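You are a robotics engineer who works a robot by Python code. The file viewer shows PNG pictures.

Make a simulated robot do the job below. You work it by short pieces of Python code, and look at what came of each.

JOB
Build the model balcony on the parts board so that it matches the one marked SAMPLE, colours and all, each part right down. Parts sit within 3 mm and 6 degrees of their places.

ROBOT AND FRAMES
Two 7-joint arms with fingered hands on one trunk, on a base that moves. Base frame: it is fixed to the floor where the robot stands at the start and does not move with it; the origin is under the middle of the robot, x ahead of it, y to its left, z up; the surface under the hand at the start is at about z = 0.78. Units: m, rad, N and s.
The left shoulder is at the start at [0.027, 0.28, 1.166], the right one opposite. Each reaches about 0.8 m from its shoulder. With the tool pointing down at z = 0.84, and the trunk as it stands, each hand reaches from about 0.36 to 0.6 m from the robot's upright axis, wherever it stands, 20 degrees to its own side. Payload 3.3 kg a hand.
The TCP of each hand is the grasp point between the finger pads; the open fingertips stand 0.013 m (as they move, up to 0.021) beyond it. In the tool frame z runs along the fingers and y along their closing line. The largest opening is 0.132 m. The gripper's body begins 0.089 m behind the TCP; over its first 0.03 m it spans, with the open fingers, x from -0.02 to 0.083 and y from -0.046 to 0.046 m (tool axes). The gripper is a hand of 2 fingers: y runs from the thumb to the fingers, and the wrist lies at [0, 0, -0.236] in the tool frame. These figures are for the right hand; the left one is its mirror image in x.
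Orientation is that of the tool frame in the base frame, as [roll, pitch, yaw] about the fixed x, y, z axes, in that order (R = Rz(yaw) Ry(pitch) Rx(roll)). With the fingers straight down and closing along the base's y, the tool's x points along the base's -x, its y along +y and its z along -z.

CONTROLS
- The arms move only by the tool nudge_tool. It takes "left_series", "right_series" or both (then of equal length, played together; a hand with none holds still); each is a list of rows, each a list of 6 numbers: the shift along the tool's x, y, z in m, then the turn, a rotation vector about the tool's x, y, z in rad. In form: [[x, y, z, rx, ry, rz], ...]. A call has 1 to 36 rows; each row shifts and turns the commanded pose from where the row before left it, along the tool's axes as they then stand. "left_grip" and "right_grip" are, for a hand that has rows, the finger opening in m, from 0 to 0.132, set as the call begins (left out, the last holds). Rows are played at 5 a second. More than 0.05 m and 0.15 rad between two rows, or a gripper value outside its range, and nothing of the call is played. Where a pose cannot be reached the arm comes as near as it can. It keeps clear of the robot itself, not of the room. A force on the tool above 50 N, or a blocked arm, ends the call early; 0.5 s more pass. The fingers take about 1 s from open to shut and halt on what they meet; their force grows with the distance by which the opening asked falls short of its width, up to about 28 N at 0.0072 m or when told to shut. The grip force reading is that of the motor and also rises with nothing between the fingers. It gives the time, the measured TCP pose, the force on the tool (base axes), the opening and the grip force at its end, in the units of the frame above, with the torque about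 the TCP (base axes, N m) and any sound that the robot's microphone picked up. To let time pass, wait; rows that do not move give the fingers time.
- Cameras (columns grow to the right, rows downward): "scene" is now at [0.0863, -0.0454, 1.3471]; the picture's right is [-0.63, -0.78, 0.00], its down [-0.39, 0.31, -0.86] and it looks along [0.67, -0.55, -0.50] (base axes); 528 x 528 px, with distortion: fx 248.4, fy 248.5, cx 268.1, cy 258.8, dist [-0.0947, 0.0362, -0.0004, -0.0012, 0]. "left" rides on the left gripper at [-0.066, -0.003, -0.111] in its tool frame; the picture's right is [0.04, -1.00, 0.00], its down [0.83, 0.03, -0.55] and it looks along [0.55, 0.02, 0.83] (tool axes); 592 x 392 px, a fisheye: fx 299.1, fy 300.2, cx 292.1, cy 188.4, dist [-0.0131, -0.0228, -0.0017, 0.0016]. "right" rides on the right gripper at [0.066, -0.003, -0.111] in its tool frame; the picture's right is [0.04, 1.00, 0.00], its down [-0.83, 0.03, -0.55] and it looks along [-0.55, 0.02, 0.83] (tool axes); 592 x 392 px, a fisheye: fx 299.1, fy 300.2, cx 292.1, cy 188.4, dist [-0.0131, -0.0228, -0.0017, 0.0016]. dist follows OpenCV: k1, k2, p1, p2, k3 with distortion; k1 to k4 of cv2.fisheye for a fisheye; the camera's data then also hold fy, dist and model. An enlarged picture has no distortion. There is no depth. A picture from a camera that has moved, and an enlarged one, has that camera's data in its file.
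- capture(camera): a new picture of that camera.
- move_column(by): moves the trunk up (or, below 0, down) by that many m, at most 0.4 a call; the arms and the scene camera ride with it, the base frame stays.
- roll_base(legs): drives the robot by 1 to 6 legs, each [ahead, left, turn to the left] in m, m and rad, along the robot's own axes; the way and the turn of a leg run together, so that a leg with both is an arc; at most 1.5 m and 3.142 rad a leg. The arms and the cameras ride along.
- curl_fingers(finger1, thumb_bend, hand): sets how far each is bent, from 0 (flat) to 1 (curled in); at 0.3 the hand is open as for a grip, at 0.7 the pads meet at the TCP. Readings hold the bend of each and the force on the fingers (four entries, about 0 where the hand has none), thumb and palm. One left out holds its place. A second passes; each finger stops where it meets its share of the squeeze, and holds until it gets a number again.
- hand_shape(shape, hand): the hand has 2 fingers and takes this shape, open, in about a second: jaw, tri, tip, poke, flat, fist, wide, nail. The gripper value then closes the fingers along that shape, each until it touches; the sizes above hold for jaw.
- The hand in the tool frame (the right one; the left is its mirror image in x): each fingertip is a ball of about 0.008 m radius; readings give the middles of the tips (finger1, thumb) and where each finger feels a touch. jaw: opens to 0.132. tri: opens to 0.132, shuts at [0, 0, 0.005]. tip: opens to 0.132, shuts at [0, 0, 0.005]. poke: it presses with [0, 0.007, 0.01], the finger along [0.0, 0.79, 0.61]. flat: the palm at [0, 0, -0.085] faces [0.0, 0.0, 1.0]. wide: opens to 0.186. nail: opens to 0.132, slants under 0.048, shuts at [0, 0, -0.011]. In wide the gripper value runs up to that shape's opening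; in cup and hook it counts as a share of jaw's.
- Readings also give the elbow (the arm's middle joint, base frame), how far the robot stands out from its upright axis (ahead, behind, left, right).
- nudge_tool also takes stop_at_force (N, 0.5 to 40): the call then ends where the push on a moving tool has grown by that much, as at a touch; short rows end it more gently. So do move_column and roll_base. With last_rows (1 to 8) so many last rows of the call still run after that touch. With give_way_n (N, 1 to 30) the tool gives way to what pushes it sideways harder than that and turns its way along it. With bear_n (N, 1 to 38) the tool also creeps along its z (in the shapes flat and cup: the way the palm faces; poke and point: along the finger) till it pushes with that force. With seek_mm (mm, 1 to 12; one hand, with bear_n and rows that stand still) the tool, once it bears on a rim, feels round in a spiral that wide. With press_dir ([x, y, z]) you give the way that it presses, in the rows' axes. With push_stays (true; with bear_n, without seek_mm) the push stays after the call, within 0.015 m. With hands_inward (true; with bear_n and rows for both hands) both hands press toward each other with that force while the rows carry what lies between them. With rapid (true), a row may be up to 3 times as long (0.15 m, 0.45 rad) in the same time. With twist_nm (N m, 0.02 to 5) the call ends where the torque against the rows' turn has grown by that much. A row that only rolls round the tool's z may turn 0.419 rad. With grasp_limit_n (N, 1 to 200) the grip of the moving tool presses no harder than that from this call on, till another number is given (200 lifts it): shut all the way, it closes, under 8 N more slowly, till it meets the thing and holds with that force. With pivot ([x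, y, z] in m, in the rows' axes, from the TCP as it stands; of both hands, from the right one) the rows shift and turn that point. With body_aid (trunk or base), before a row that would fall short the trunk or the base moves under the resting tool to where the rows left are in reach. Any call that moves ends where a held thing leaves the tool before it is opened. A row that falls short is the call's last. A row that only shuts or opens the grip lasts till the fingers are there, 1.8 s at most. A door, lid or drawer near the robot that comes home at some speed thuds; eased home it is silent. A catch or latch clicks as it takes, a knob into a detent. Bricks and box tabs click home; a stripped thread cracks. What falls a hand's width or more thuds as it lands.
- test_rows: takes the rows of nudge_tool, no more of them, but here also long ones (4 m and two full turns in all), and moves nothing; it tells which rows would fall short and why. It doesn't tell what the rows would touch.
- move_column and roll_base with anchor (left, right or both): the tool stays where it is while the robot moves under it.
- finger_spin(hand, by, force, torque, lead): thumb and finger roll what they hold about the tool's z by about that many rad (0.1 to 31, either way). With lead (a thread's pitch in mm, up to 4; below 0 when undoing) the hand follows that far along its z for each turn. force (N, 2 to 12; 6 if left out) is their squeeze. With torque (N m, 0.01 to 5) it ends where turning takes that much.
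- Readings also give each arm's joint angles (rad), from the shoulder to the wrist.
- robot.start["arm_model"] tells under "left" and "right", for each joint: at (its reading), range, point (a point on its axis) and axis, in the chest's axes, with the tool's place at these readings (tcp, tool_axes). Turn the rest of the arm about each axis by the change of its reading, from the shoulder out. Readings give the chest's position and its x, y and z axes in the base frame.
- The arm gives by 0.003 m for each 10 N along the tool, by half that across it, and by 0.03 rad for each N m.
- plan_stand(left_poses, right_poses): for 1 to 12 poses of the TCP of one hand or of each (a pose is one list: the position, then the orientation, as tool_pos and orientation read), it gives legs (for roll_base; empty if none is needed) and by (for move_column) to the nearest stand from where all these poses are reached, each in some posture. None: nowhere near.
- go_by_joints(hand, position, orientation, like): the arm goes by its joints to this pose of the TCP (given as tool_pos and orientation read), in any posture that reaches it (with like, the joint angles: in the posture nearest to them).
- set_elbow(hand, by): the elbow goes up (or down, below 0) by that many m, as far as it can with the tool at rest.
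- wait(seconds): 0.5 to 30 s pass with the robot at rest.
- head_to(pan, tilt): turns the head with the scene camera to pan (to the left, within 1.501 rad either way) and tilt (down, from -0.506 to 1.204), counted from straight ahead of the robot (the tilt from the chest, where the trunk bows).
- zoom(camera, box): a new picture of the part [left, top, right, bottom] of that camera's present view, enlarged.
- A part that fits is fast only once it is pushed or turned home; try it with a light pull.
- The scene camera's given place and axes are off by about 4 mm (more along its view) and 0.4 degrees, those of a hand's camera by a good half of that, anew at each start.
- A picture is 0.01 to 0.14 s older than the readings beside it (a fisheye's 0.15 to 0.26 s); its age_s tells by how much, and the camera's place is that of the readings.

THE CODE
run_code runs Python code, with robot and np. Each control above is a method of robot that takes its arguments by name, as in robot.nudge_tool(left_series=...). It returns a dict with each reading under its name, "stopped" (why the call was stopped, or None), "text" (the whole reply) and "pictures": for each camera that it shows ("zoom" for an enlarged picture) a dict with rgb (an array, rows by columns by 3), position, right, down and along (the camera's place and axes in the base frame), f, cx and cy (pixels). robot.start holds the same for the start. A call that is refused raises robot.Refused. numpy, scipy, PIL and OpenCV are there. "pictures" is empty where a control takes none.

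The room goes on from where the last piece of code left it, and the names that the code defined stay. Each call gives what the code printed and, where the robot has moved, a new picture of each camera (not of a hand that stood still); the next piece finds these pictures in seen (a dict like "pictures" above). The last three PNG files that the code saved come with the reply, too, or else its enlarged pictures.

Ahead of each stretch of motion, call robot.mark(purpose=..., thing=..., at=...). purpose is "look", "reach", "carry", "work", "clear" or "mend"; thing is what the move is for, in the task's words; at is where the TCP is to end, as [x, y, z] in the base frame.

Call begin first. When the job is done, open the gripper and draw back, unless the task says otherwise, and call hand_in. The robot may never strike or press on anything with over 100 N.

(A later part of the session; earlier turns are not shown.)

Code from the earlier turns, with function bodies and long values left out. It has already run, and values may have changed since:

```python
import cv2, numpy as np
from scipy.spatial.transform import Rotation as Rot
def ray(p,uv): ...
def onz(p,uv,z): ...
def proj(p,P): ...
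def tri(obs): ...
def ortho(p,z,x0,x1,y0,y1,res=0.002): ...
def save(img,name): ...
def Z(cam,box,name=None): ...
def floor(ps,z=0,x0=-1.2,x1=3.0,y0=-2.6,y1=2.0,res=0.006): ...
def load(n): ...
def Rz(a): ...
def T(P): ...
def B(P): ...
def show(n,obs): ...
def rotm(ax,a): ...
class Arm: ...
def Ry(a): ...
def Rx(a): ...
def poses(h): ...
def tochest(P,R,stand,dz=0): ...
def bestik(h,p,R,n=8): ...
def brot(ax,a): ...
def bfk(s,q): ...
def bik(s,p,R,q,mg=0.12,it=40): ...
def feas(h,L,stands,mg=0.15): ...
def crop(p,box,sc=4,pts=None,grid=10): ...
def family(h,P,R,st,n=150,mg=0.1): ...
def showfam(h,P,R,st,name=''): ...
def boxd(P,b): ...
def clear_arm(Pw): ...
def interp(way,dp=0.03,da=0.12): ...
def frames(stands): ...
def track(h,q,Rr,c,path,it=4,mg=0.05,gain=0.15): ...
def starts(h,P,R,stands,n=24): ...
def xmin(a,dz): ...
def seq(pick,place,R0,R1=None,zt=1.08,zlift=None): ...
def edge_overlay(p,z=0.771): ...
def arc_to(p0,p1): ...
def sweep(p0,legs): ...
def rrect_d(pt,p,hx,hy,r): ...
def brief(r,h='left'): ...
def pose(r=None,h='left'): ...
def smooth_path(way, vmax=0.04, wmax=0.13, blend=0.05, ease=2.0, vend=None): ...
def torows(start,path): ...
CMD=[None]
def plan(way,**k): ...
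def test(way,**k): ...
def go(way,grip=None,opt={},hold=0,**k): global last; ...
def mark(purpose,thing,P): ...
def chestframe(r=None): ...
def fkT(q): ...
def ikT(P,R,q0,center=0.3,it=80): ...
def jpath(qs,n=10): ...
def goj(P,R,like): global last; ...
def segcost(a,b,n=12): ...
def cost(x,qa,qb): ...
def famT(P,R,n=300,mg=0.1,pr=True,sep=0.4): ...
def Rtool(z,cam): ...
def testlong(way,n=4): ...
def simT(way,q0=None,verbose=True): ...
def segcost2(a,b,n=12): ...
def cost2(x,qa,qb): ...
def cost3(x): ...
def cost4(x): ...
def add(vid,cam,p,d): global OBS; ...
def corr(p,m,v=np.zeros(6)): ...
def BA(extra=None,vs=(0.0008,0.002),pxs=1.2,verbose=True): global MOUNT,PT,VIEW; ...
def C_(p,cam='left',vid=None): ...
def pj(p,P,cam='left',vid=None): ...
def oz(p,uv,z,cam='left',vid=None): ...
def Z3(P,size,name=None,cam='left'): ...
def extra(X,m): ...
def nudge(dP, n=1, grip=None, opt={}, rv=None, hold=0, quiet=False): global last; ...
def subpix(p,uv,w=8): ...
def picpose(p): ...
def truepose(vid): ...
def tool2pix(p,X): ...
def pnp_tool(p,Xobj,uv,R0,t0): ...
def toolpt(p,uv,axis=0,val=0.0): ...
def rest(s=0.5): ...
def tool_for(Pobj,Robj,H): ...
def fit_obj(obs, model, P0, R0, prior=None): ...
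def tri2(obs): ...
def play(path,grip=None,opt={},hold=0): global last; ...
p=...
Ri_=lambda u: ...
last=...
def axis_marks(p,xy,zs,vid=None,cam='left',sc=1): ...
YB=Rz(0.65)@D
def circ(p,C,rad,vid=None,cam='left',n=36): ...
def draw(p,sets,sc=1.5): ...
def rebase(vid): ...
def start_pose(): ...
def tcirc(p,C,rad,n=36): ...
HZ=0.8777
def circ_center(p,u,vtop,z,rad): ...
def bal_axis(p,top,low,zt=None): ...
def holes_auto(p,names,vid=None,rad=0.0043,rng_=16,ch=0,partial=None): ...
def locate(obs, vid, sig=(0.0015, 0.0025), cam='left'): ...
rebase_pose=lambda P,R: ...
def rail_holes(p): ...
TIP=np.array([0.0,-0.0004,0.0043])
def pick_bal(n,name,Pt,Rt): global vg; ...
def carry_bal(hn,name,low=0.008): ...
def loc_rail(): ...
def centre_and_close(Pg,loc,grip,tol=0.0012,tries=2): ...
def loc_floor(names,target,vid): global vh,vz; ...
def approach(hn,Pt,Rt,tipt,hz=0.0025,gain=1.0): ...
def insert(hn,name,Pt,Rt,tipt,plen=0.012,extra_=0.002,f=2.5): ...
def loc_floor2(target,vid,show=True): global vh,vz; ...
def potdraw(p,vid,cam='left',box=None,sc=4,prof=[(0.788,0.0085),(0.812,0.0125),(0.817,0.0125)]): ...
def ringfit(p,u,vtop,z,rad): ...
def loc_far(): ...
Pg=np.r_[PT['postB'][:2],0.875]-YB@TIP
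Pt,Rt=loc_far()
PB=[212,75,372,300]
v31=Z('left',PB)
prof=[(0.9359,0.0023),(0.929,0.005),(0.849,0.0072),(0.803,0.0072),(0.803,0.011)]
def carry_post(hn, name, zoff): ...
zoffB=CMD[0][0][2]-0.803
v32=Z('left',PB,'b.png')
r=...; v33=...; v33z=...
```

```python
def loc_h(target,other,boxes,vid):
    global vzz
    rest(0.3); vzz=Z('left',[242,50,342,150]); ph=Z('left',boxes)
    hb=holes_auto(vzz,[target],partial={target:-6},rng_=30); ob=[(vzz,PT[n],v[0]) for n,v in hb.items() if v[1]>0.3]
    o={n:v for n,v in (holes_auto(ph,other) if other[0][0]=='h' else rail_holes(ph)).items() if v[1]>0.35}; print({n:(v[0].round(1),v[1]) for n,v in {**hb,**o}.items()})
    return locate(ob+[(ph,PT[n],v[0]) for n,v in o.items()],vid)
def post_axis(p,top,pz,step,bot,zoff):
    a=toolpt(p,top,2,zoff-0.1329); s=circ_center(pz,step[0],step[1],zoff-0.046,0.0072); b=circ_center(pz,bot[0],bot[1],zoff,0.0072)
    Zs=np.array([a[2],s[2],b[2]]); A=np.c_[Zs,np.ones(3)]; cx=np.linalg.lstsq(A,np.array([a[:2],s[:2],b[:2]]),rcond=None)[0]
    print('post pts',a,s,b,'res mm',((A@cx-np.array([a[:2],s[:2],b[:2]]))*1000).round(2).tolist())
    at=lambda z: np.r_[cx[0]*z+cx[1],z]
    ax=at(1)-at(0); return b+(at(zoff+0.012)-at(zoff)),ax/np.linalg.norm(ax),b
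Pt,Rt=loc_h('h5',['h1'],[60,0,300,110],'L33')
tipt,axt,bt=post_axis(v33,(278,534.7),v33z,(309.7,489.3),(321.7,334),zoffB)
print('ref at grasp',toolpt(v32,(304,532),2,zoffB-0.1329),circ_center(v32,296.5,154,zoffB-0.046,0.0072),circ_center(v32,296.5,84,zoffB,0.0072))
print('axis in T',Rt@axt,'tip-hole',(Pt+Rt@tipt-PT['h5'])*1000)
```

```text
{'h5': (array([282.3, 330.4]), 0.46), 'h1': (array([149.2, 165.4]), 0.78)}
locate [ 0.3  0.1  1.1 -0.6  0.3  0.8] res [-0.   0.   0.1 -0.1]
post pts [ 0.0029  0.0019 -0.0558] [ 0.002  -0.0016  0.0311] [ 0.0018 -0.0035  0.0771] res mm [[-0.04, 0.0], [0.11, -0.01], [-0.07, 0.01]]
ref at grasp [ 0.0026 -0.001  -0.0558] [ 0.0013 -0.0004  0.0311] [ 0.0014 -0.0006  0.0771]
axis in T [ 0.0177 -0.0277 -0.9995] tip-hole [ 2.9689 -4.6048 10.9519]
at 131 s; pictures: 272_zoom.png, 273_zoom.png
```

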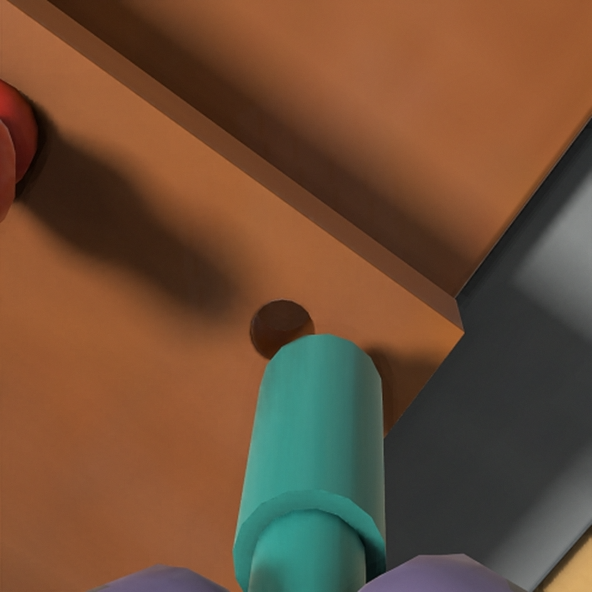

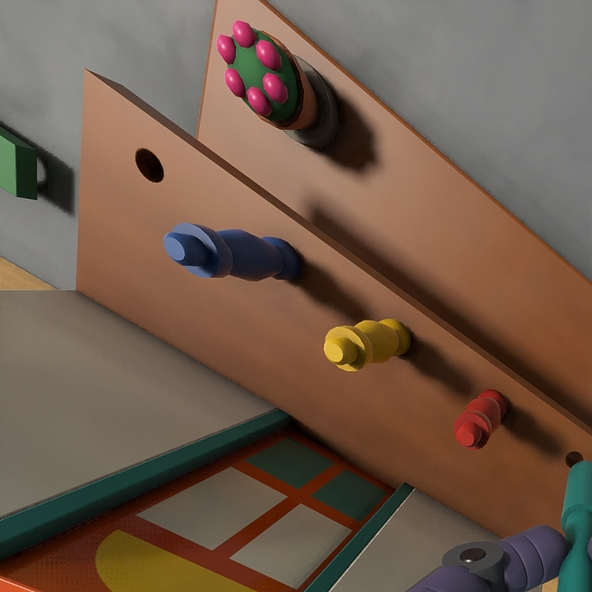

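```python
def approach2(hn,Pt,Rt,tipt,axt,hz=0.003):
    rebase_pose(Pt,Rt); a=Rt@axt; dR=Rot.from_rotvec(np.cross(a,[0,0,-1.0])).as_matrix(); R=dR@Rt
    P=PT[hn]+np.array([0,0,hz])-R@tipt; print('move',(P-Pt)*1000)
    rv=Rot.from_matrix(dR).as_rotvec(); n=max(3,int(np.ceil(abs(P[2]-Pt[2])/0.003)))
    path=[]
    for k in range(n):
        u=min(1,(k+1)/2); path.append((np.r_[Pt[:2]+(P-Pt)[:2]*u,Pt[2]+(P-Pt)[2]*(k+1)/n],Rot.from_rotvec(rv*u).as_matrix()@Rt))
    return play(path,hold=1)
mark('carry','first post',np.r_[PT['h5'][:2],HZ+zoffB])
r=approach2('h5',Pt,Rt,tipt,axt)
Pt,Rt=loc_h('h5',['h1'],[60,0,300,110],'L34'); print('axis',Rt@axt,'tip-hole',(Pt+Rt@tipt-PT['h5'])*1000)
save(draw(vzz,[circ(vzz,PT['h5'],0.0043,'L34'),tcirc(vzz,bt,0.0072)],1.5),'a.png')
```

```text
move [-1.3884  2.1382 -7.8861]
t 131.6 stopped None | T [ 0.494  -0.8736  0.9704] F [0.5, -0.8, 0.3] tq [0.01, 0.03, 0.01] w 0.0075 gf 8.7
   q [2.117, 0.674, 2.395, 1.023, 0.642, 0.932, 0.234] elbow [ 0.329 -0.741  1.326] base [-0.1563 -0.536 ] -88.43
   err mm [-1.  -1.2  0.3] meanF None
{'h5': (array([327.4, 335.8]), 0.41), 'h1': (array([164.5, 159.7]), 0.79)}
locate [ 0.6  1.4 -0.7 -0.4 -0.   0.1] res [ 0.   0.1 -0.1 -0. ]
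axis [ 0.0008  0.0055 -1.    ] tip-hole [-1.3869 -0.6101  4.868 ]
at 132 s; pictures: scene, left, a.png
```

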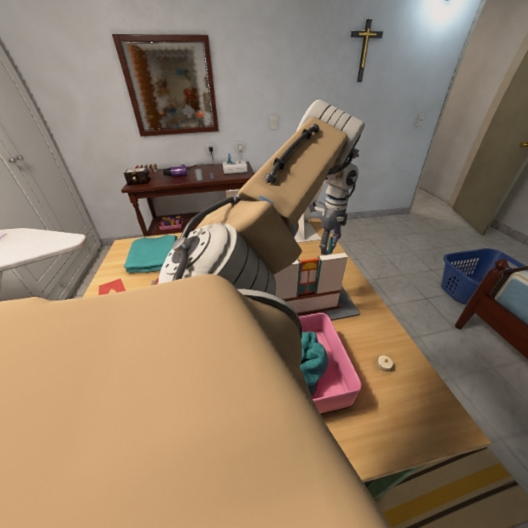

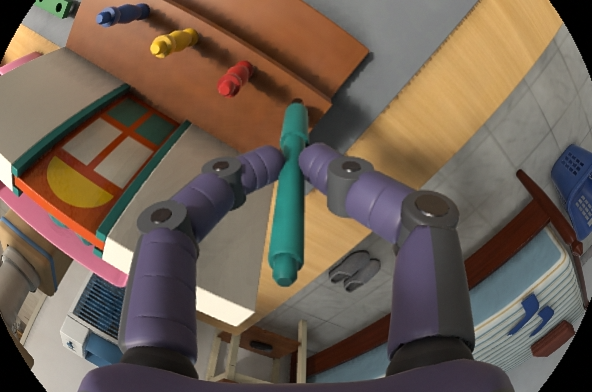

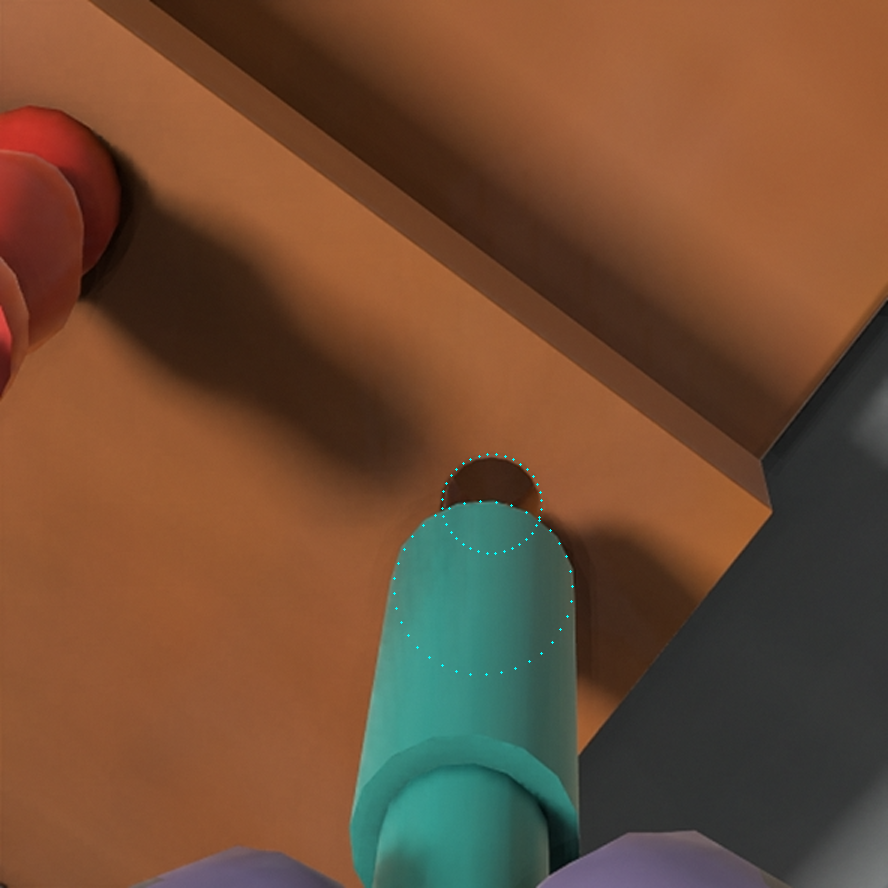

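```python
r,zs=insert('h5','first post',Pt,Rt,tipt)
rest(0.3); v35=Z('left',PB,'a.png')
```

```text
t 135.1 stopped stopped in row 15 (left hand): the force on the tool changed by as much as was asked; the commanded pose now lies on the row's line, as far along as the tool got | T [ 0.4935 -0.8721  0.9541] F [-0.2, 0.1, -0.5] tq [-0.01, -0.01, -0.01] w 0.0079 gf 12.3
   q [2.072, 0.688, 2.421, 1.007, 0.639, 0.908, 0.232] elbow [ 0.33  -0.744  1.313] base [-0.1563 -0.536 ] -88.43
   err mm [-1.1  0.9  0.9] meanF None
    ["stopped in row 15 (left hand): the force on the tool changed by as much as was asked; the commanded pose now lies on the row's line, as far along as the tool got"]
expected seat z 0.9551566236625003 [[-0.0002, 0.01, 0.0034], [0.0006, -0.0107, 0.0041]]
at 135 s; pictures: scene, left, a.png
```

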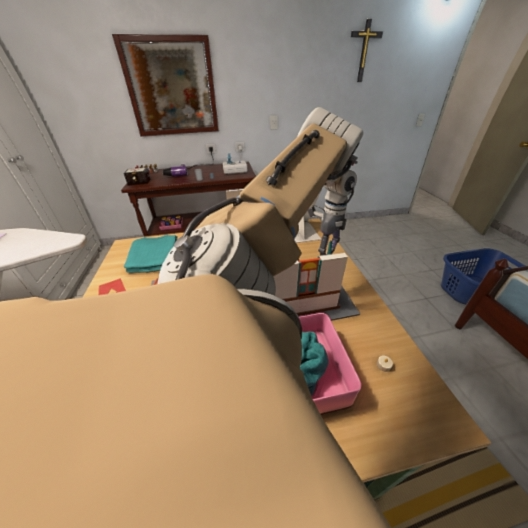

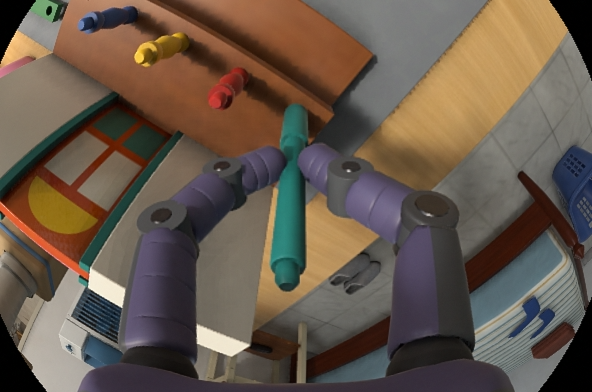

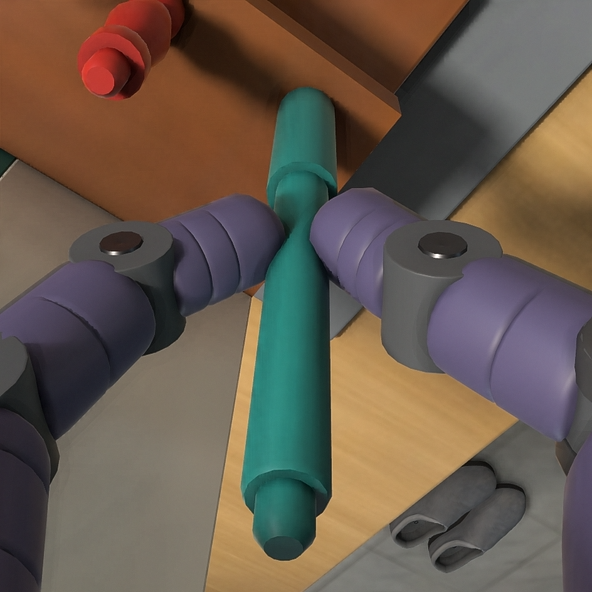

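```python
P,R=pose()
mark('clear','first post',P+np.array([0,0,0.08]))
r=nudge((0,0,0),grip=0.034); rest(0.2); v36=Z('left',PB,'b.png')
Pg=np.r_[PT['postA'][:2],0.875]-YB@TIP
mark('reach','second post',Pg)
W=[(np.r_[P[:2],1.035],R),((0.53,-0.83,1.045),YB),((0.61,-0.62,1.0),YB),(np.r_[Pg[:2],0.975],YB),(np.r_[Pg[:2],0.955],YB)]
testlong(W+[(Pg,YB)],n=3)
r=go(W,vmax=0.04,blend=0.012,hold=1)
rest(0.3); v37=Z('left',[232,40,352,190]); v37w=Z('left',[60,0,400,200]); v37r=Z('left',[200,200,450,380],'c.png')
o=rail_holes(v37w); o2=holes_auto(v37r,['h1']); print({n:v[1] for n,v in {**o,**o2}.items()})
Pt,Rt=locate([(v37w,PT[n],v[0]) for n,v in o.items() if v[1]>0.6]+[(v37r,PT[n],v[0]) for n,v in o2.items() if v[1]>0.45],'L37'); print(Pt,Pg)
save(draw(v37,[circ(v37,np.r_[PT['postA'][:2],z],rad,'L37') for z,rad in prof],2)[200:1000,300:900],'a.png')
```

```text
t 136.2 stopped None | T [ 0.4935 -0.8722  0.9543] F [-0.3, 0.5, -0.1] tq [0.0, -0.01, -0.04] w 0.036 gf 0.2
   q [2.072, 0.688, 2.421, 1.005, 0.639, 0.909, 0.232] elbow [ 0.33  -0.744  1.313] base [-0.1563 -0.536 ] -88.43
   moved mm [ 0.  -0.1  0.2]
    ['stops so far: 1']
   every row is in reach
t 139.4 stopped None | T [ 0.6327 -0.5768  0.9545] F [-0.3, 0.2, 0.5] tq [-0.02, 0.02, -0.02] w 0.0341 gf 0.0
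   q [2.693, 1.265, 1.595, 0.799, 0.799, 0.92, -0.26] elbow [ 0.415 -0.566  1.29 ] base [-0.1563 -0.536 ] -88.43
   err mm [ 1.  -2.1 -0.5] rot mrad [-2.1 -1.6  1.2] rows 14
    ["left joints allow a turn about the tool's z of: [3.316, -3.84]", 'stops so far: 1']
{'r1': 0.7, 'r5': 0.6, 'r2': 0.76, 'r3': 0.75, 'h1': 0.61}
locate [ 1.1  1.   0.9 -1.   1.6  0.3] res [ 0.1 -0.1  0.1  0.   0.   0.2 -0.   0.1]
[ 0.6329 -0.5774  0.9543] [ 0.6317 -0.5747  0.8793]
at 139 s; pictures: scene, left, b.png, c.png, a.png
```

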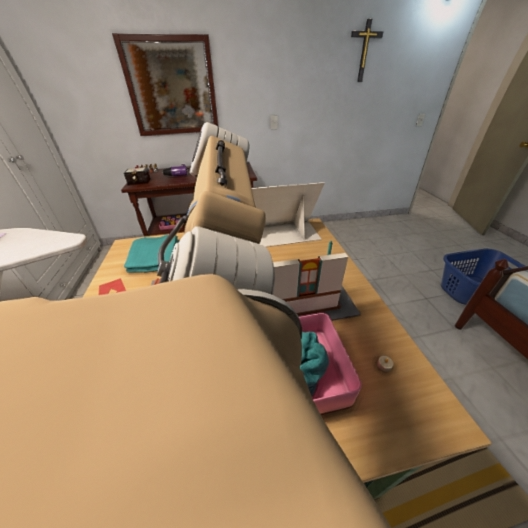

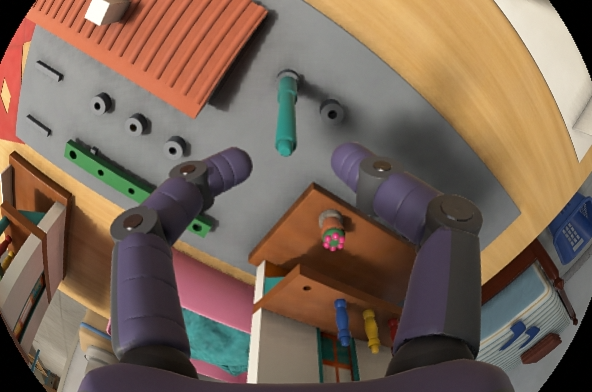

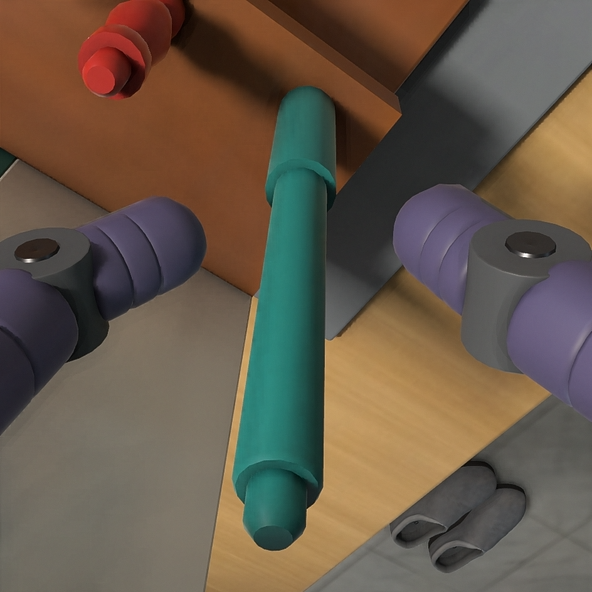

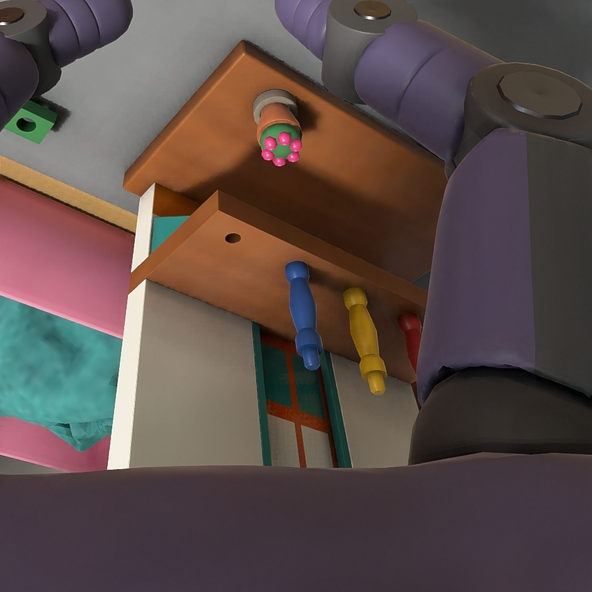

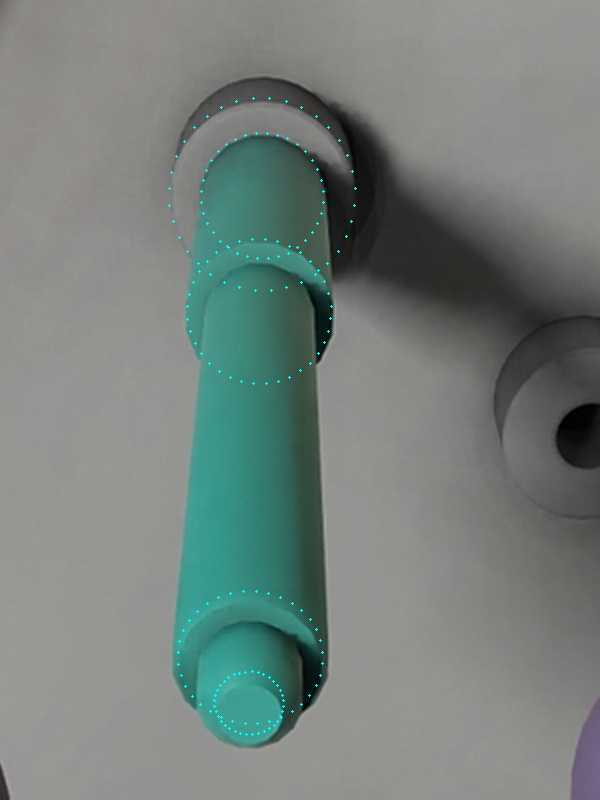

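```python
def loc_far():
    rest(0.3); p1=Z('left',[20,130,230,300]); p2=Z('left',[245,280,375,392]); ob=[]
    ob+=[(p1,PT[n],v[0]) for n,v in rail_holes(p1).items() if v[1]>0.58]
    ob+=[(p2,PT[n],v[0]) for n,v in holes_auto(p2,['h1'],rng_=20).items() if v[1]>0.45]
    print(len(ob)); return locate(ob,'tmp')
rebase_pose(Pt,Rt); Pg[:2]-=0.0005*np.array([0.8,0.6])
r=go([(np.r_[Pg[:2],0.935],YB),(Pg,YB)],vmax=0.02,blend=0,hold=1)
Pt,Rt=loc_far(); Pg[2]=Pt[2]
if centre_and_close(Pg,loc_far,0.0018,tol=0.001) or last['left_grasp_force']>6:
    zoffA=CMD[0][0][2]-0.803; print(zoffA); rest(0.2); v38=Z('left',PB,'b.png')
    P,R=start_pose(); h=PT['h1']; Pp=np.r_[h[:2],HZ+zoffA+0.012+0.008]-np.r_[(YB@TIP)[:2],0]
    mark('carry','second post',np.r_[h[:2],HZ+zoffA])
    r=go([(P+np.array([0,0,0.02]),R)],vmax=0.008,ease=1.0,opt=dict(stop_at_force=6))
    if r['stopped'] is None:
        zc=Pp[2]+0.016
        r=go([(P+np.array([-0.003,-0.003,0.055]),YB),((0.56,-0.645,zc),YB),(np.r_[Pp[:2],zc],YB),(Pp,YB)],vmax=0.03,blend=0.012,hold=1)
        Pt,Rt=loc_h('h1',['r1'],[60,0,260,120],'L39'); v39=Z('left',PB)
        save(np.hstack([draw(v39,[circ(v39,PT['h1'],0.0043,'L39')],1.5),draw(vzz,[circ(vzz,PT['h1'],0.0043,'L39')],1.5)]),'a.png')
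```

```text
t 140.9 stopped None | T [ 0.6349 -0.5721  0.8806] F [0.2, 0.4, 0.0] tq [0.01, 0.02, 0.0] w 0.0341 gf 0.0
   q [2.34, 1.412, 2.021, 0.731, 0.611, 0.867, -0.387] elbow [ 0.418 -0.565  1.24 ] base [-0.1563 -0.536 ] -88.43
   err mm [3.6 2.9 1.3] rot mrad [-2.9 -2.2 -0.8] rows 7
    ["left joints allow a turn about the tool's z of: [3.142, -4.014]", 'stops so far: 1']
5
locate [ 1.1  2.3 -1.  -1.6 -0.3 -1.2] res [-0.4 -0.2 -0.1  0.2  0.1  0.1  0.5  0.3 -0.  -0. ]
5
locate [ 1.1  2.3 -1.  -1.6 -0.3 -1.2] res [-0.4 -0.2 -0.1  0.2  0.1  0.1  0.5  0.3 -0.  -0. ]
offset in tool mm [ 2.4244 -0.1306  0.0013]
5
locate [ 1.2  0.7  1.9 -0.2  1.6  0.1] res [-0.1 -0.2  0.2  0.1  0.3  0.1  0.1  0.2 -0.1 -0. ]
offset in tool mm [ 0.6332 -0.1794 -4.2035]
5
locate [-0.1 -0.1  1.1  0.3 -0.3  0. ] res [-0.2 -0.2  0.1  0.3  0.2  0.   0.1  0.1 -0.1 -0.1]
offset in tool mm [-0.6287 -0.5139 -0.4177]
t 144.6 stopped None | T [ 0.6309 -0.5739  0.8825] F [0.5, -0.4, 0.0] tq [-0.03, 0.0, -0.02] w 0.0059 gf 19.7
   q [2.356, 1.386, 1.976, 0.773, 0.639, 0.836, -0.367] elbow [ 0.418 -0.568  1.244] base [-0.1563 -0.536 ] -88.43
   moved mm [-0.   0.1  0.1]
    ['stops so far: 1']
[[0.0002, 0.0121, 0.0049], [-0.0005, -0.0093, 0.004]] [19.3, 0.2, 0.0, 0.0, 19.3, 0.1]
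0.08015012659265197
t 146.0 stopped None | T [ 0.6288 -0.575   0.9025] F [0.7, 0.4, -0.5] tq [0.03, -0.05, -0.01] w 0.0063 gf 20.3
   q [2.452, 1.344, 1.829, 0.801, 0.717, 0.831, -0.314] elbow [ 0.416 -0.572  1.261] base [-0.1563 -0.536 ] -88.43
   err mm [-1.7  0.  -0.7] rot mrad [ 1.1  1.6 -4.4] rows 4
    ["left joints allow a turn about the tool's z of: [3.316, -3.84]", 'stops so far: 1']
t 149.0 stopped None | T [ 0.4941 -0.6925  0.9765] F [1.2, 0.8, 0.0] tq [-0.01, 0.0, 0.02] w 0.0063 gf 19.8
   q [2.313, 0.614, 1.826, 1.674, 0.812, 0.511, -0.223] elbow [ 0.322 -0.713  1.376] base [-0.1563 -0.536 ] -88.43
   err mm [ 0.2  1.2 -1.4] rot mrad [ 4.9  6.2 -7.8] rows 11
    ["left joints allow a turn about the tool's z of: [2.967, -3.665]", 'stops so far: 1']
{'h1': (array([293.5, 342. ]), 0.2), 'r5': (array([409.3, 392.8]), 0.77), 'r2': (array([110.5, 203.8]), 0.79), 'r3': (array([222.4, 274.5]), 0.81), 'r4': (array([321.3, 337.1]), 0.83)}
locate [-1.3  0.5  0.6 -1.  -0.5  0.3] res [-0.3  0.1  0.4 -0.2 -0.1  0.1 -0.2  0.1]
at 149 s; pictures: scene, left, b.png, a.png
```

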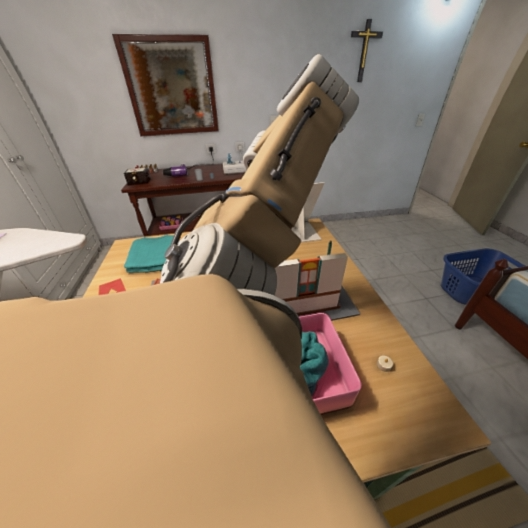

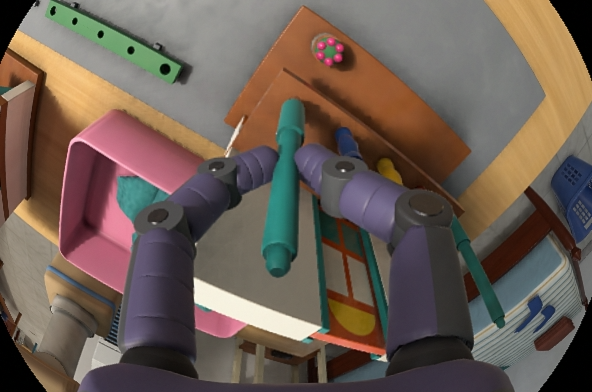

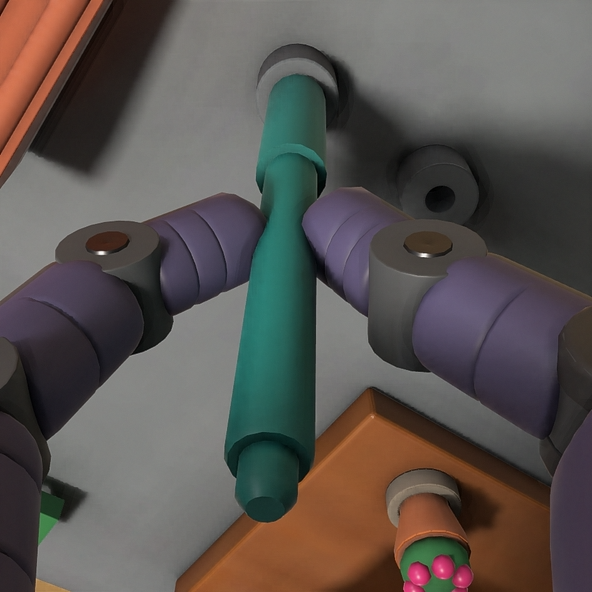

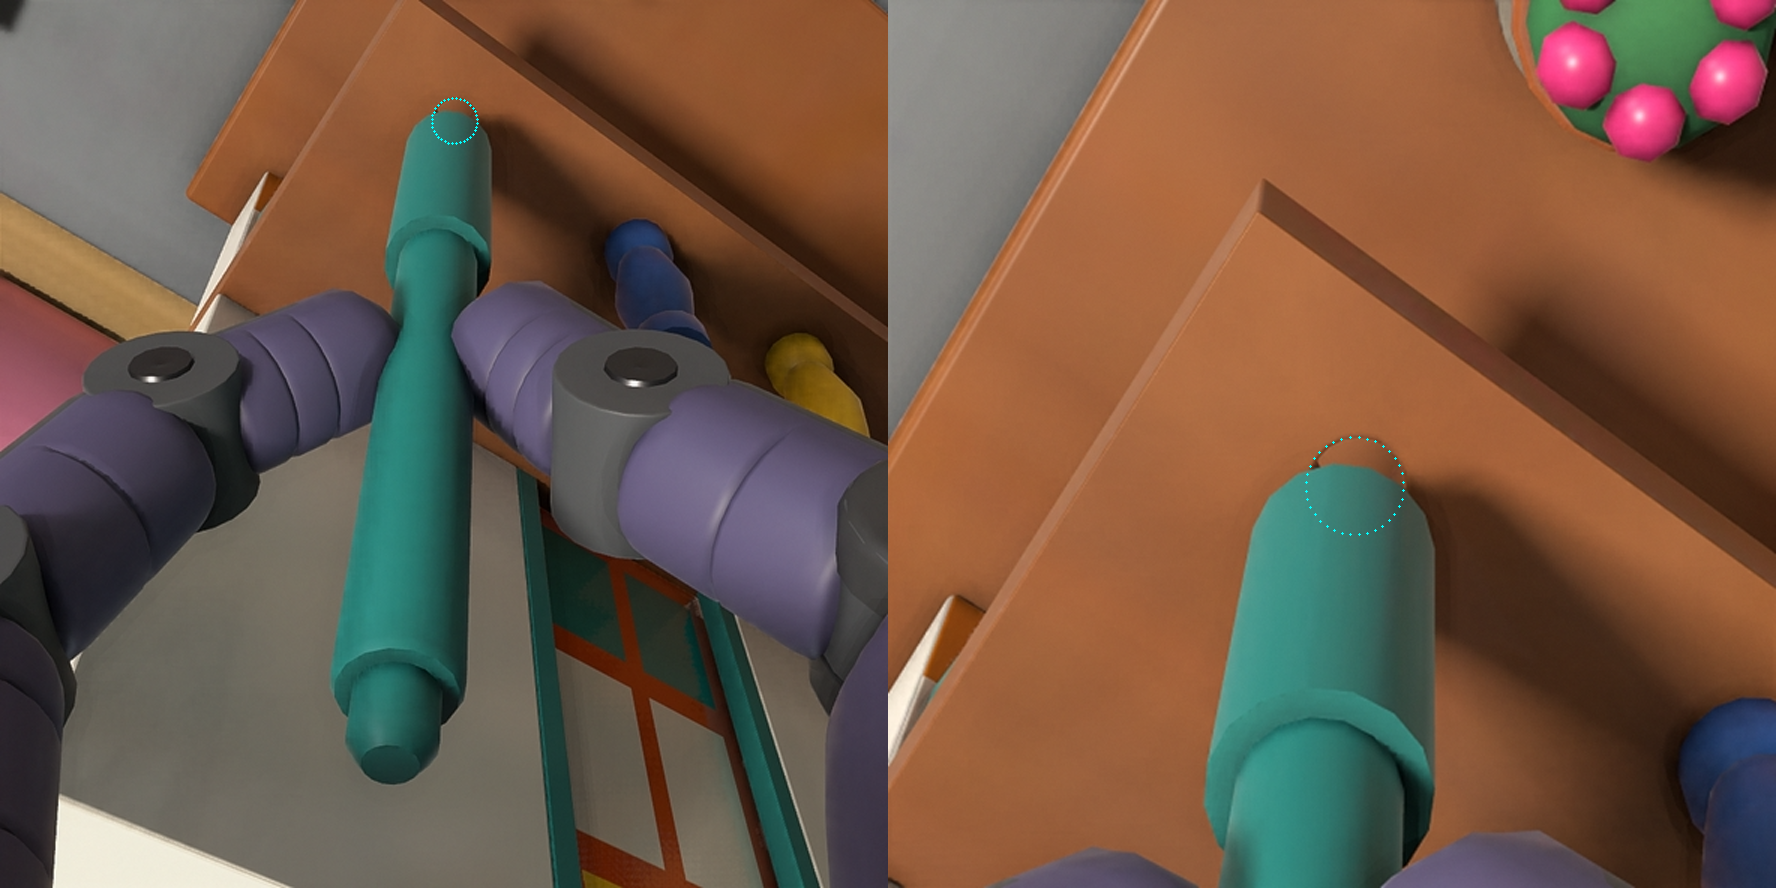

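```python
print('corner pred',pj(vzz,PT['flFL'],vid='L39'),'seen (248,140)')
tipt,axt,bt=post_axis(v39,(261.3,509.3),vzz,(287.3,459.3),(303,309.3),zoffA)
print('axis in T',Rt@axt,'tip-hole',(Pt+Rt@tipt-PT['h1'])*1000)
r=approach2('h1',Pt,Rt,tipt,axt)
Pt,Rt=loc_h('h1',['r1'],[60,0,260,120],'L40'); print('axis',Rt@axt,'tip-hole',(Pt+Rt@tipt-PT['h1'])*1000)
save(draw(vzz,[circ(vzz,PT['h1'],0.0043,'L40'),tcirc(vzz,bt,0.0072),pj(vzz,PT['flFL'],vid='L40')],1.5),'a.png')
```

```text
corner pred [245.6705 142.594 ] seen (248,140)
post pts [ 0.0023  0.0038 -0.0527] [0.0002 0.0005 0.0342] [-0.0003 -0.0013  0.0802] res mm [[-0.09, 0.01], [0.27, -0.02], [-0.18, 0.01]]
axis in T [ 0.0337 -0.0148 -0.9993] tip-hole [-0.0159  0.759   6.0856]
move [ 3.118  -2.1232 -3.1044]
t 149.9 stopped None | T [ 0.4974 -0.6946  0.9735] F [-0.2, 0.8, 0.1] tq [-0.02, -0.01, -0.03] w 0.0063 gf 20.0
   q [2.313, 0.648, 1.845, 1.613, 0.817, 0.571, -0.194] elbow [ 0.329 -0.714  1.373] base [-0.1563 -0.536 ] -88.43
   err mm [1.1 0.1 0.3] meanF None
{'h1': (array([299.9, 321.6]), 0.18), 'r5': (array([410.9, 388.3]), 0.74), 'r2': (array([117. , 199.5]), 0.77), 'r3': (array([226.9, 270.1]), 0.8), 'r4': (array([324.1, 332.5]), 0.81)}
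locate [-0.1  0.1 -1.1  0.4 -1.1  0.6] res [ 0.2  0.2  0.2 -0.3 -0.3 -0.  -0.   0.2]
axis [ 0.002  -0.0039 -1.    ] tip-hole [ 0.547  -0.464   5.0159]
at 150 s; pictures: scene, a.png
```

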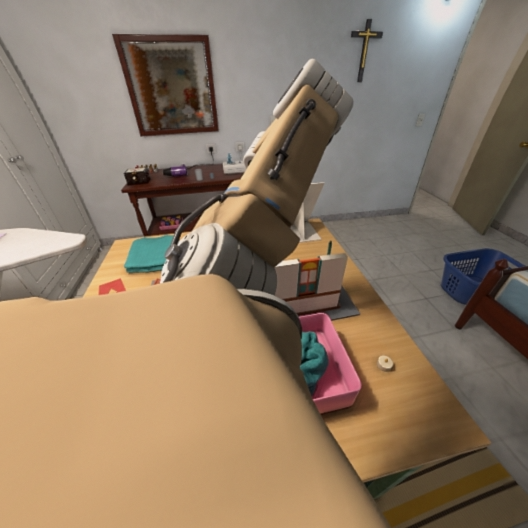

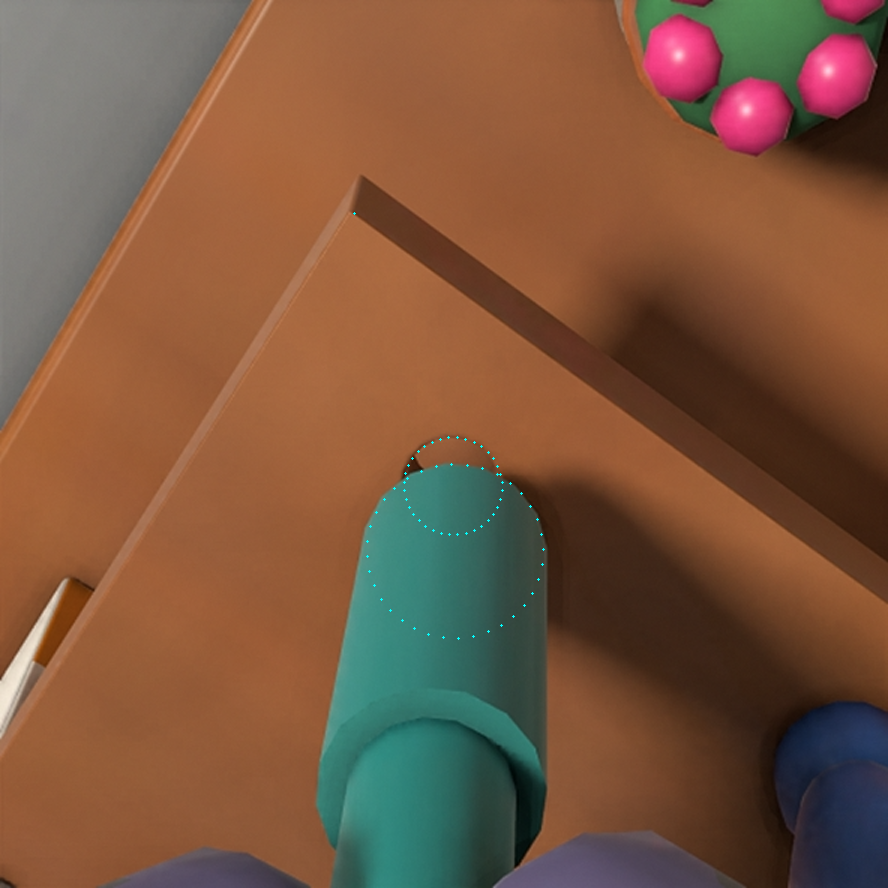

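```python
r,zs=insert('h1','second post',Pt,Rt,tipt)
rest(0.3); v41=Z('left',PB,'a.png')
```

```text
t 153.3 stopped None | T [ 0.4956 -0.6944  0.9559] F [-0.1, 0.2, 0.7] tq [-0.02, 0.0, 0.03] w 0.0064 gf 20.4
   q [2.264, 0.67, 1.888, 1.607, 0.803, 0.527, -0.195] elbow [ 0.334 -0.709  1.359] base [-0.1563 -0.536 ] -88.43
   err mm [-0.6  0.  -0.3] meanF [-0.15, -0.02, 0.04]
expected seat z 0.9582004372635772 [[0.0002, 0.0121, 0.0049], [-0.0005, -0.0093, 0.004]]
at 153 s; pictures: scene, left, a.png
```

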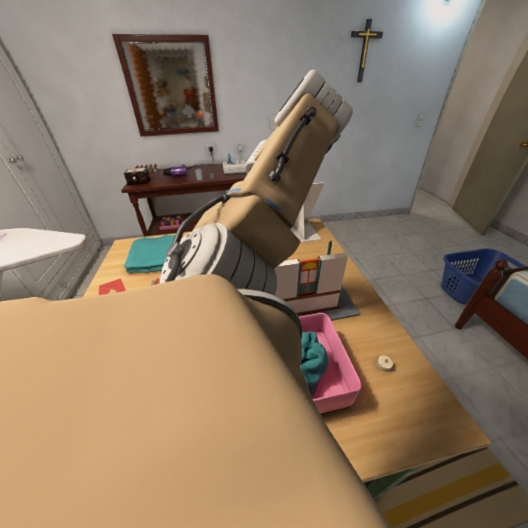

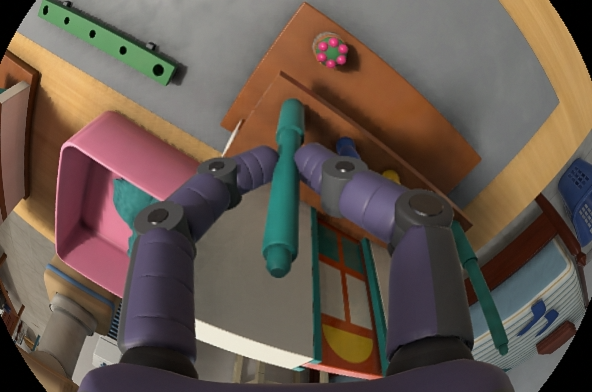

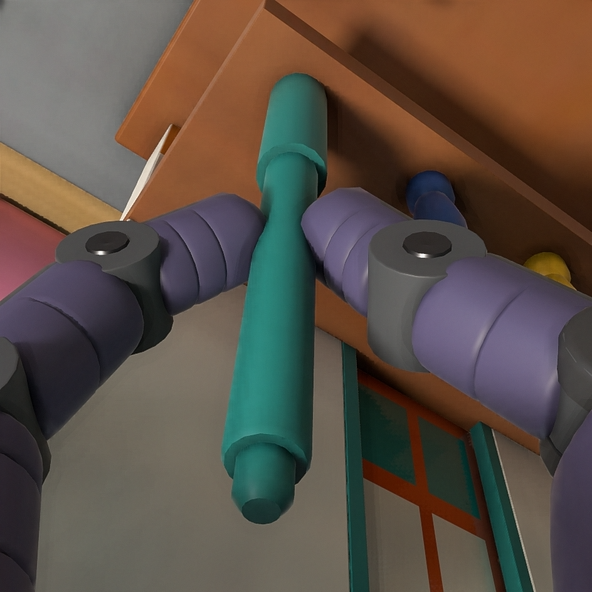

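```python
import inspect
print(pose())
print({k:np.round(v,4).tolist() for k,v in PT.items()})
```

```text
(array([ 0.4956, -0.6944,  0.9559]), array([[-0.7994, -0.5995, -0.0389],
       [-0.6004,  0.7996,  0.0153],
       [ 0.022 ,  0.0356, -0.9991]]))
{'bB': [0.5128, -0.4149, 0.8567], 'bR': [0.5118, -0.5148, 0.8569], 'bY': [0.5122, -0.4649, 0.8569], 'baseFL': [0.5566, -0.6601, 0.8034], 'baseFR': [0.5557, -0.9093, 0.8032], 'boardFR': [0.6982, -0.9649, 0.7885], 'cardR': [0.8495, -1.0126, 0.7819], 'chTLb': [0.6118, -0.3954, 0.857], 'chTLf': [0.6315, -0.3961, 0.857], 'chTRb': [0.6114, -0.4148, 0.857], 'chTRf': [0.6309, -0.4153, 0.8571], 'dBL': [0.4087, -0.2873, 0.8056], 'dBR': [0.4079, -0.3512, 0.8056], 'dTL': [0.5324, -0.288, 0.8054], 'dTR': [0.5325, -0.3515, 0.8052], 'dw1': [0.4979, -0.2963, 0.8055], 'dw2': [0.4976, -0.3428, 0.8055], 'dw3': [0.4552, -0.2961, 0.8056], 'dw4': [0.4549, -0.3427, 0.8056], 'flBL': [0.4154, -0.6731, 0.8795], 'flFL': [0.508, -0.6745, 0.8779], 'flFR': [0.5069, -0.8942, 0.878], 'gLb': [0.4163, -0.7576, 1.0039], 'gLf': [0.436, -0.7575, 1.0039], 'gRb': [0.4161, -0.8119, 1.0038], 'gRf': [0.4358, -0.8122, 1.0039], 'h1': [0.4941, -0.694, 0.8781], 'h2': [0.4938, -0.7391, 0.8781], 'h3': [0.4936, -0.7841, 0.8781], 'h4': [0.4932, -0.8292, 0.878], 'h5': [0.4932, -0.8742, 0.878], 'postA': [0.632, -0.5751, 0.9358], 'postB': [0.6316, -0.6251, 0.9359], 'r1': [0.4375, -0.3994, 0.8071], 'r2': [0.4373, -0.4445, 0.8071], 'r3': [0.4369, -0.4893, 0.8071], 'r4': [0.4368, -0.5344, 0.8071], 'r5': [0.4367, -0.5794, 0.8071], 'rfBL': [0.5772, -0.2862, 0.8332], 'rfBR': [0.571, -0.5221, 0.8332], 'ring': [0.5362, -0.6993, 0.8126], 'sA': [0.0963, -0.2529, 0.7926], 'sB': [0.1106, -0.3022, 0.8684], 'sB2': [0.1107, -0.3023, 0.8552], 'sC': [0.1026, -0.2918, 0.9966], 'sC2': [0.103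, -0.292, 1.0038], 'sD': [0.1023, -0.3981, 0.9953], 'sE': [0.1096, -0.3922, 0.8682], 'sF': [0.1098, -0.3724, 0.871], 'sG': [0.1154, -0.304, 0.9275], 'sG2': [0.116, -0.3264, 0.9271], 'wLbi': [0.4163, -0.7521, 1.0039], 'wLbo': [0.4167, -0.6748, 1.0039], 'wLfi': [0.4362, -0.7518, 1.0038], 'wLfo': [0.4366, -0.6748, 1.0041], 'wRbi': [0.416, -0.8173, 1.0039], 'wRbo': [0.4153, -0.8945, 1.004], 'wRfi': [0.4355, -0.8175, 1.0039], 'wRfo': [0.4356, -0.8953, 1.0038]}
at 153 s; pictures: none, as the robot has not moved
```

```python
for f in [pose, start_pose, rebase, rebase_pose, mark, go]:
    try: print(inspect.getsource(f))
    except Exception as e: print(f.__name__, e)
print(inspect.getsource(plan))
p=robot.capture(camera='left')['pictures']['left']; save(p['rgb'],'cur_left')
p=robot.capture(camera='scene')['pictures']['scene']; save(p['rgb'],'cur_scene')
p=Z('scene',[230,200,390,360],'cur_scene_z')
print(last['text'])
```

```text
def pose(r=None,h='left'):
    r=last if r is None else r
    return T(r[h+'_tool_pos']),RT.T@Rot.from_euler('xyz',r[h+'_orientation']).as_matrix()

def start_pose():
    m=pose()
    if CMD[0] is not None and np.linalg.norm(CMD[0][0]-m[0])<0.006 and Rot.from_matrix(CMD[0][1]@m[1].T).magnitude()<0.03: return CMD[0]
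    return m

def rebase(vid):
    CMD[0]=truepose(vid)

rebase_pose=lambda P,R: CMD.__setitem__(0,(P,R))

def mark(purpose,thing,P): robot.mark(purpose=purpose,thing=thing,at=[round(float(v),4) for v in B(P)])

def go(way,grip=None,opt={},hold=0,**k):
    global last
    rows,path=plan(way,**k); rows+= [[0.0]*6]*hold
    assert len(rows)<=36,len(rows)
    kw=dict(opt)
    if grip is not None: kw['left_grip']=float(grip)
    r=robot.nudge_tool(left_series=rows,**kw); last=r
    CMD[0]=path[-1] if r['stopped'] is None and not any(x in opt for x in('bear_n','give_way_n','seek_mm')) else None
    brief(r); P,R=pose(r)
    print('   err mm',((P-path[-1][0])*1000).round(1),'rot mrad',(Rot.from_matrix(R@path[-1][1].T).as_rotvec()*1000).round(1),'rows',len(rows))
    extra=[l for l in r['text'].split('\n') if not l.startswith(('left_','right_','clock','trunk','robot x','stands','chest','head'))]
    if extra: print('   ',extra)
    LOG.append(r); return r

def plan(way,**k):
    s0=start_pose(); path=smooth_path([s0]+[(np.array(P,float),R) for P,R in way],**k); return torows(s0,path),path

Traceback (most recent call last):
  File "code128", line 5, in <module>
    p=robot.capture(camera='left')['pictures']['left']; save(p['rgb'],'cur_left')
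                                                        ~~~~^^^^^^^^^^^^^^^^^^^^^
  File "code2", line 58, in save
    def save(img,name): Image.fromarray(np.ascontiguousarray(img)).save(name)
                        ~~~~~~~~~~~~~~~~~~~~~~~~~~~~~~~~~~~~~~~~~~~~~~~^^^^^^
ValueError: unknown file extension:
at 153 s; pictures: none, as the robot has not moved
```

```python
p=robot.capture(camera='left')['pictures']['left']; save(p['rgb'],'cur_left.png')
p=robot.capture(camera='scene')['pictures']['scene']; save(p['rgb'],'cur_scene.png')
p=Z('scene',[230,200,390,360],'cur_scene_z.png')
print(last['text'])
```

```text
clock: 153.3
left_tool_pos: [0.6657, -0.6383, 0.9559]
left_orientation: [3.106, -0.022, -2.747]
left_ft_force: [-0.1, 0.2, 0.7]
left_mean force: [-0.15, -0.02, 0.04]
left_torque: [-0.02, 0.0, 0.03]
left_gripper_width: 0.0064
left_grasp_force: 20.4
left_shape: jaw
left_bend: [0.68, 0.69]
left_finger forces: [19.4, 0.0, 0.0, 0.1, 19.4, 0.0]
left_fingertips: [[0.0002, 0.0121, 0.0049], [-0.0005, -0.0093, 0.004]]
left_touch: [[-0.0011, 0.0069, 0.0059], [0.0002, -0.0036, 0.0039]]
left_joint angles: [2.264, 0.67, 1.888, 1.607, 0.803, 0.527, -0.195]
left_elbow: [0.5055, -0.6125, 1.3587]
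right_tool_pos: [-0.4547, -0.5137, 1.2062]
right_orientation: [-3.138, 0.0, 1.35]
right_ft_force: [-0.7, 0.4, 0.1]
right_mean force: [-0.67, -0.08, -0.2]
right_torque: [-0.02, 0.0, 0.02]
right_gripper_width: 0.1317
right_grasp_force: 0.0
right_shape: jaw
right_bend: [0.3, 0.3]
right_finger forces: [0.0, 0.1, 0.0, 0.1, 0.0, 0.1]
right_fingertips: [[0.0001, 0.074, 0.0061], [-0.0001, -0.0739, 0.0045]]
right_joint angles: [-0.101, 2.555, 0.236, 1.655, -1.471, 0.956, 0.326]
right_elbow: [-0.3682, -0.3043, 1.4763]
left joints allow a turn about the tool's z of: [2.967, -3.665]
trunk travel left (down, up): [-0.515, 0.246]
robot x, y, heading: [0.0731, -0.3238, -1.793]
stands out: [0.348, 0.297, 0.733, 0.559]
chest position: [0.0606, -0.3286, 1.2363]
chest axes: [[-0.2192, -0.9754, -0.0224], [0.9756, -0.2195, 0.0102], [-0.0148, -0.0196, 0.9997]]
head pan, tilt: [1.347, 0.648]
stops so far: 1
at 153 s; pictures: cur_left.png, cur_scene.png, cur_scene_z.png
```

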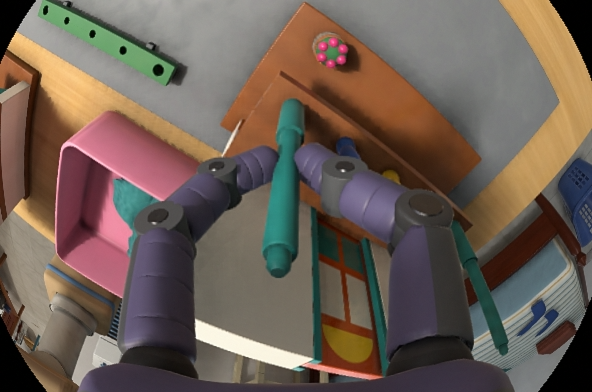

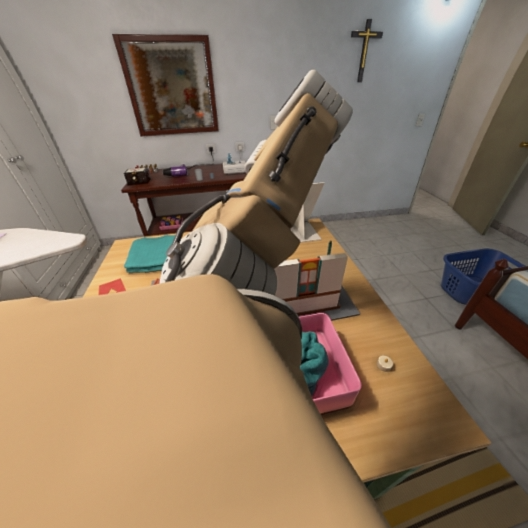

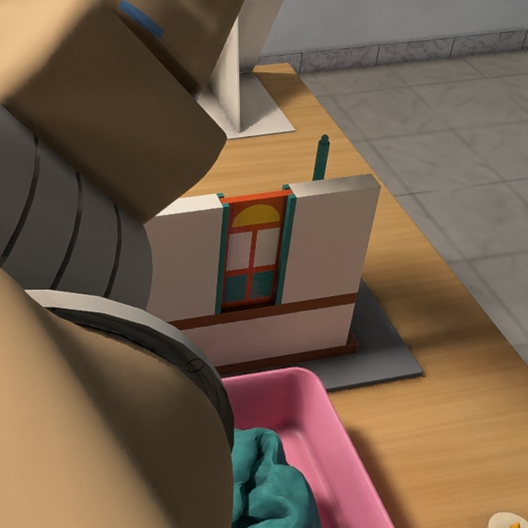

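```python
P,R=start_pose(); mark('work','second post',P+[0,0,-0.003])
r=nudge((0,0,-0.004),n=4,opt=dict(stop_at_force=2.5),hold=2)
print(r['left_mean force'],r['left_fingertips'],r['left_touch'])
rest(0.3); p=Z('left',[220,60,360,200],'a.png')
```

```text
t 154.3 stopped stopped in row 2 (left hand): the force on the tool changed by as much as was asked; the commanded pose now lies on the row's line, as far along as the tool got | T [ 0.496  -0.6945  0.9558] F [0.0, -0.4, 1.2] tq [0.0, 0.03, 0.01] w 0.0063 gf 19.9
   q [2.264, 0.672, 1.89, 1.604, 0.803, 0.531, -0.194] elbow [ 0.336 -0.712  1.359] base [-0.1563 -0.536 ] -88.43
   moved mm [ 0.4 -0.1 -0.1]
    ['stops so far: 1', "stopped in row 2 (left hand): the force on the tool changed by as much as was asked; the commanded pose now lies on the row's line, as far along as the tool got"]
Traceback (most recent call last):
  File "code130", line 3, in <module>
    print(r['left_mean force'],r['left_fingertips'],r['left_touch'])
          ~^^^^^^^^^^^^^^^^^^^
KeyError: 'left_mean force'
at 154 s; pictures: scene
```

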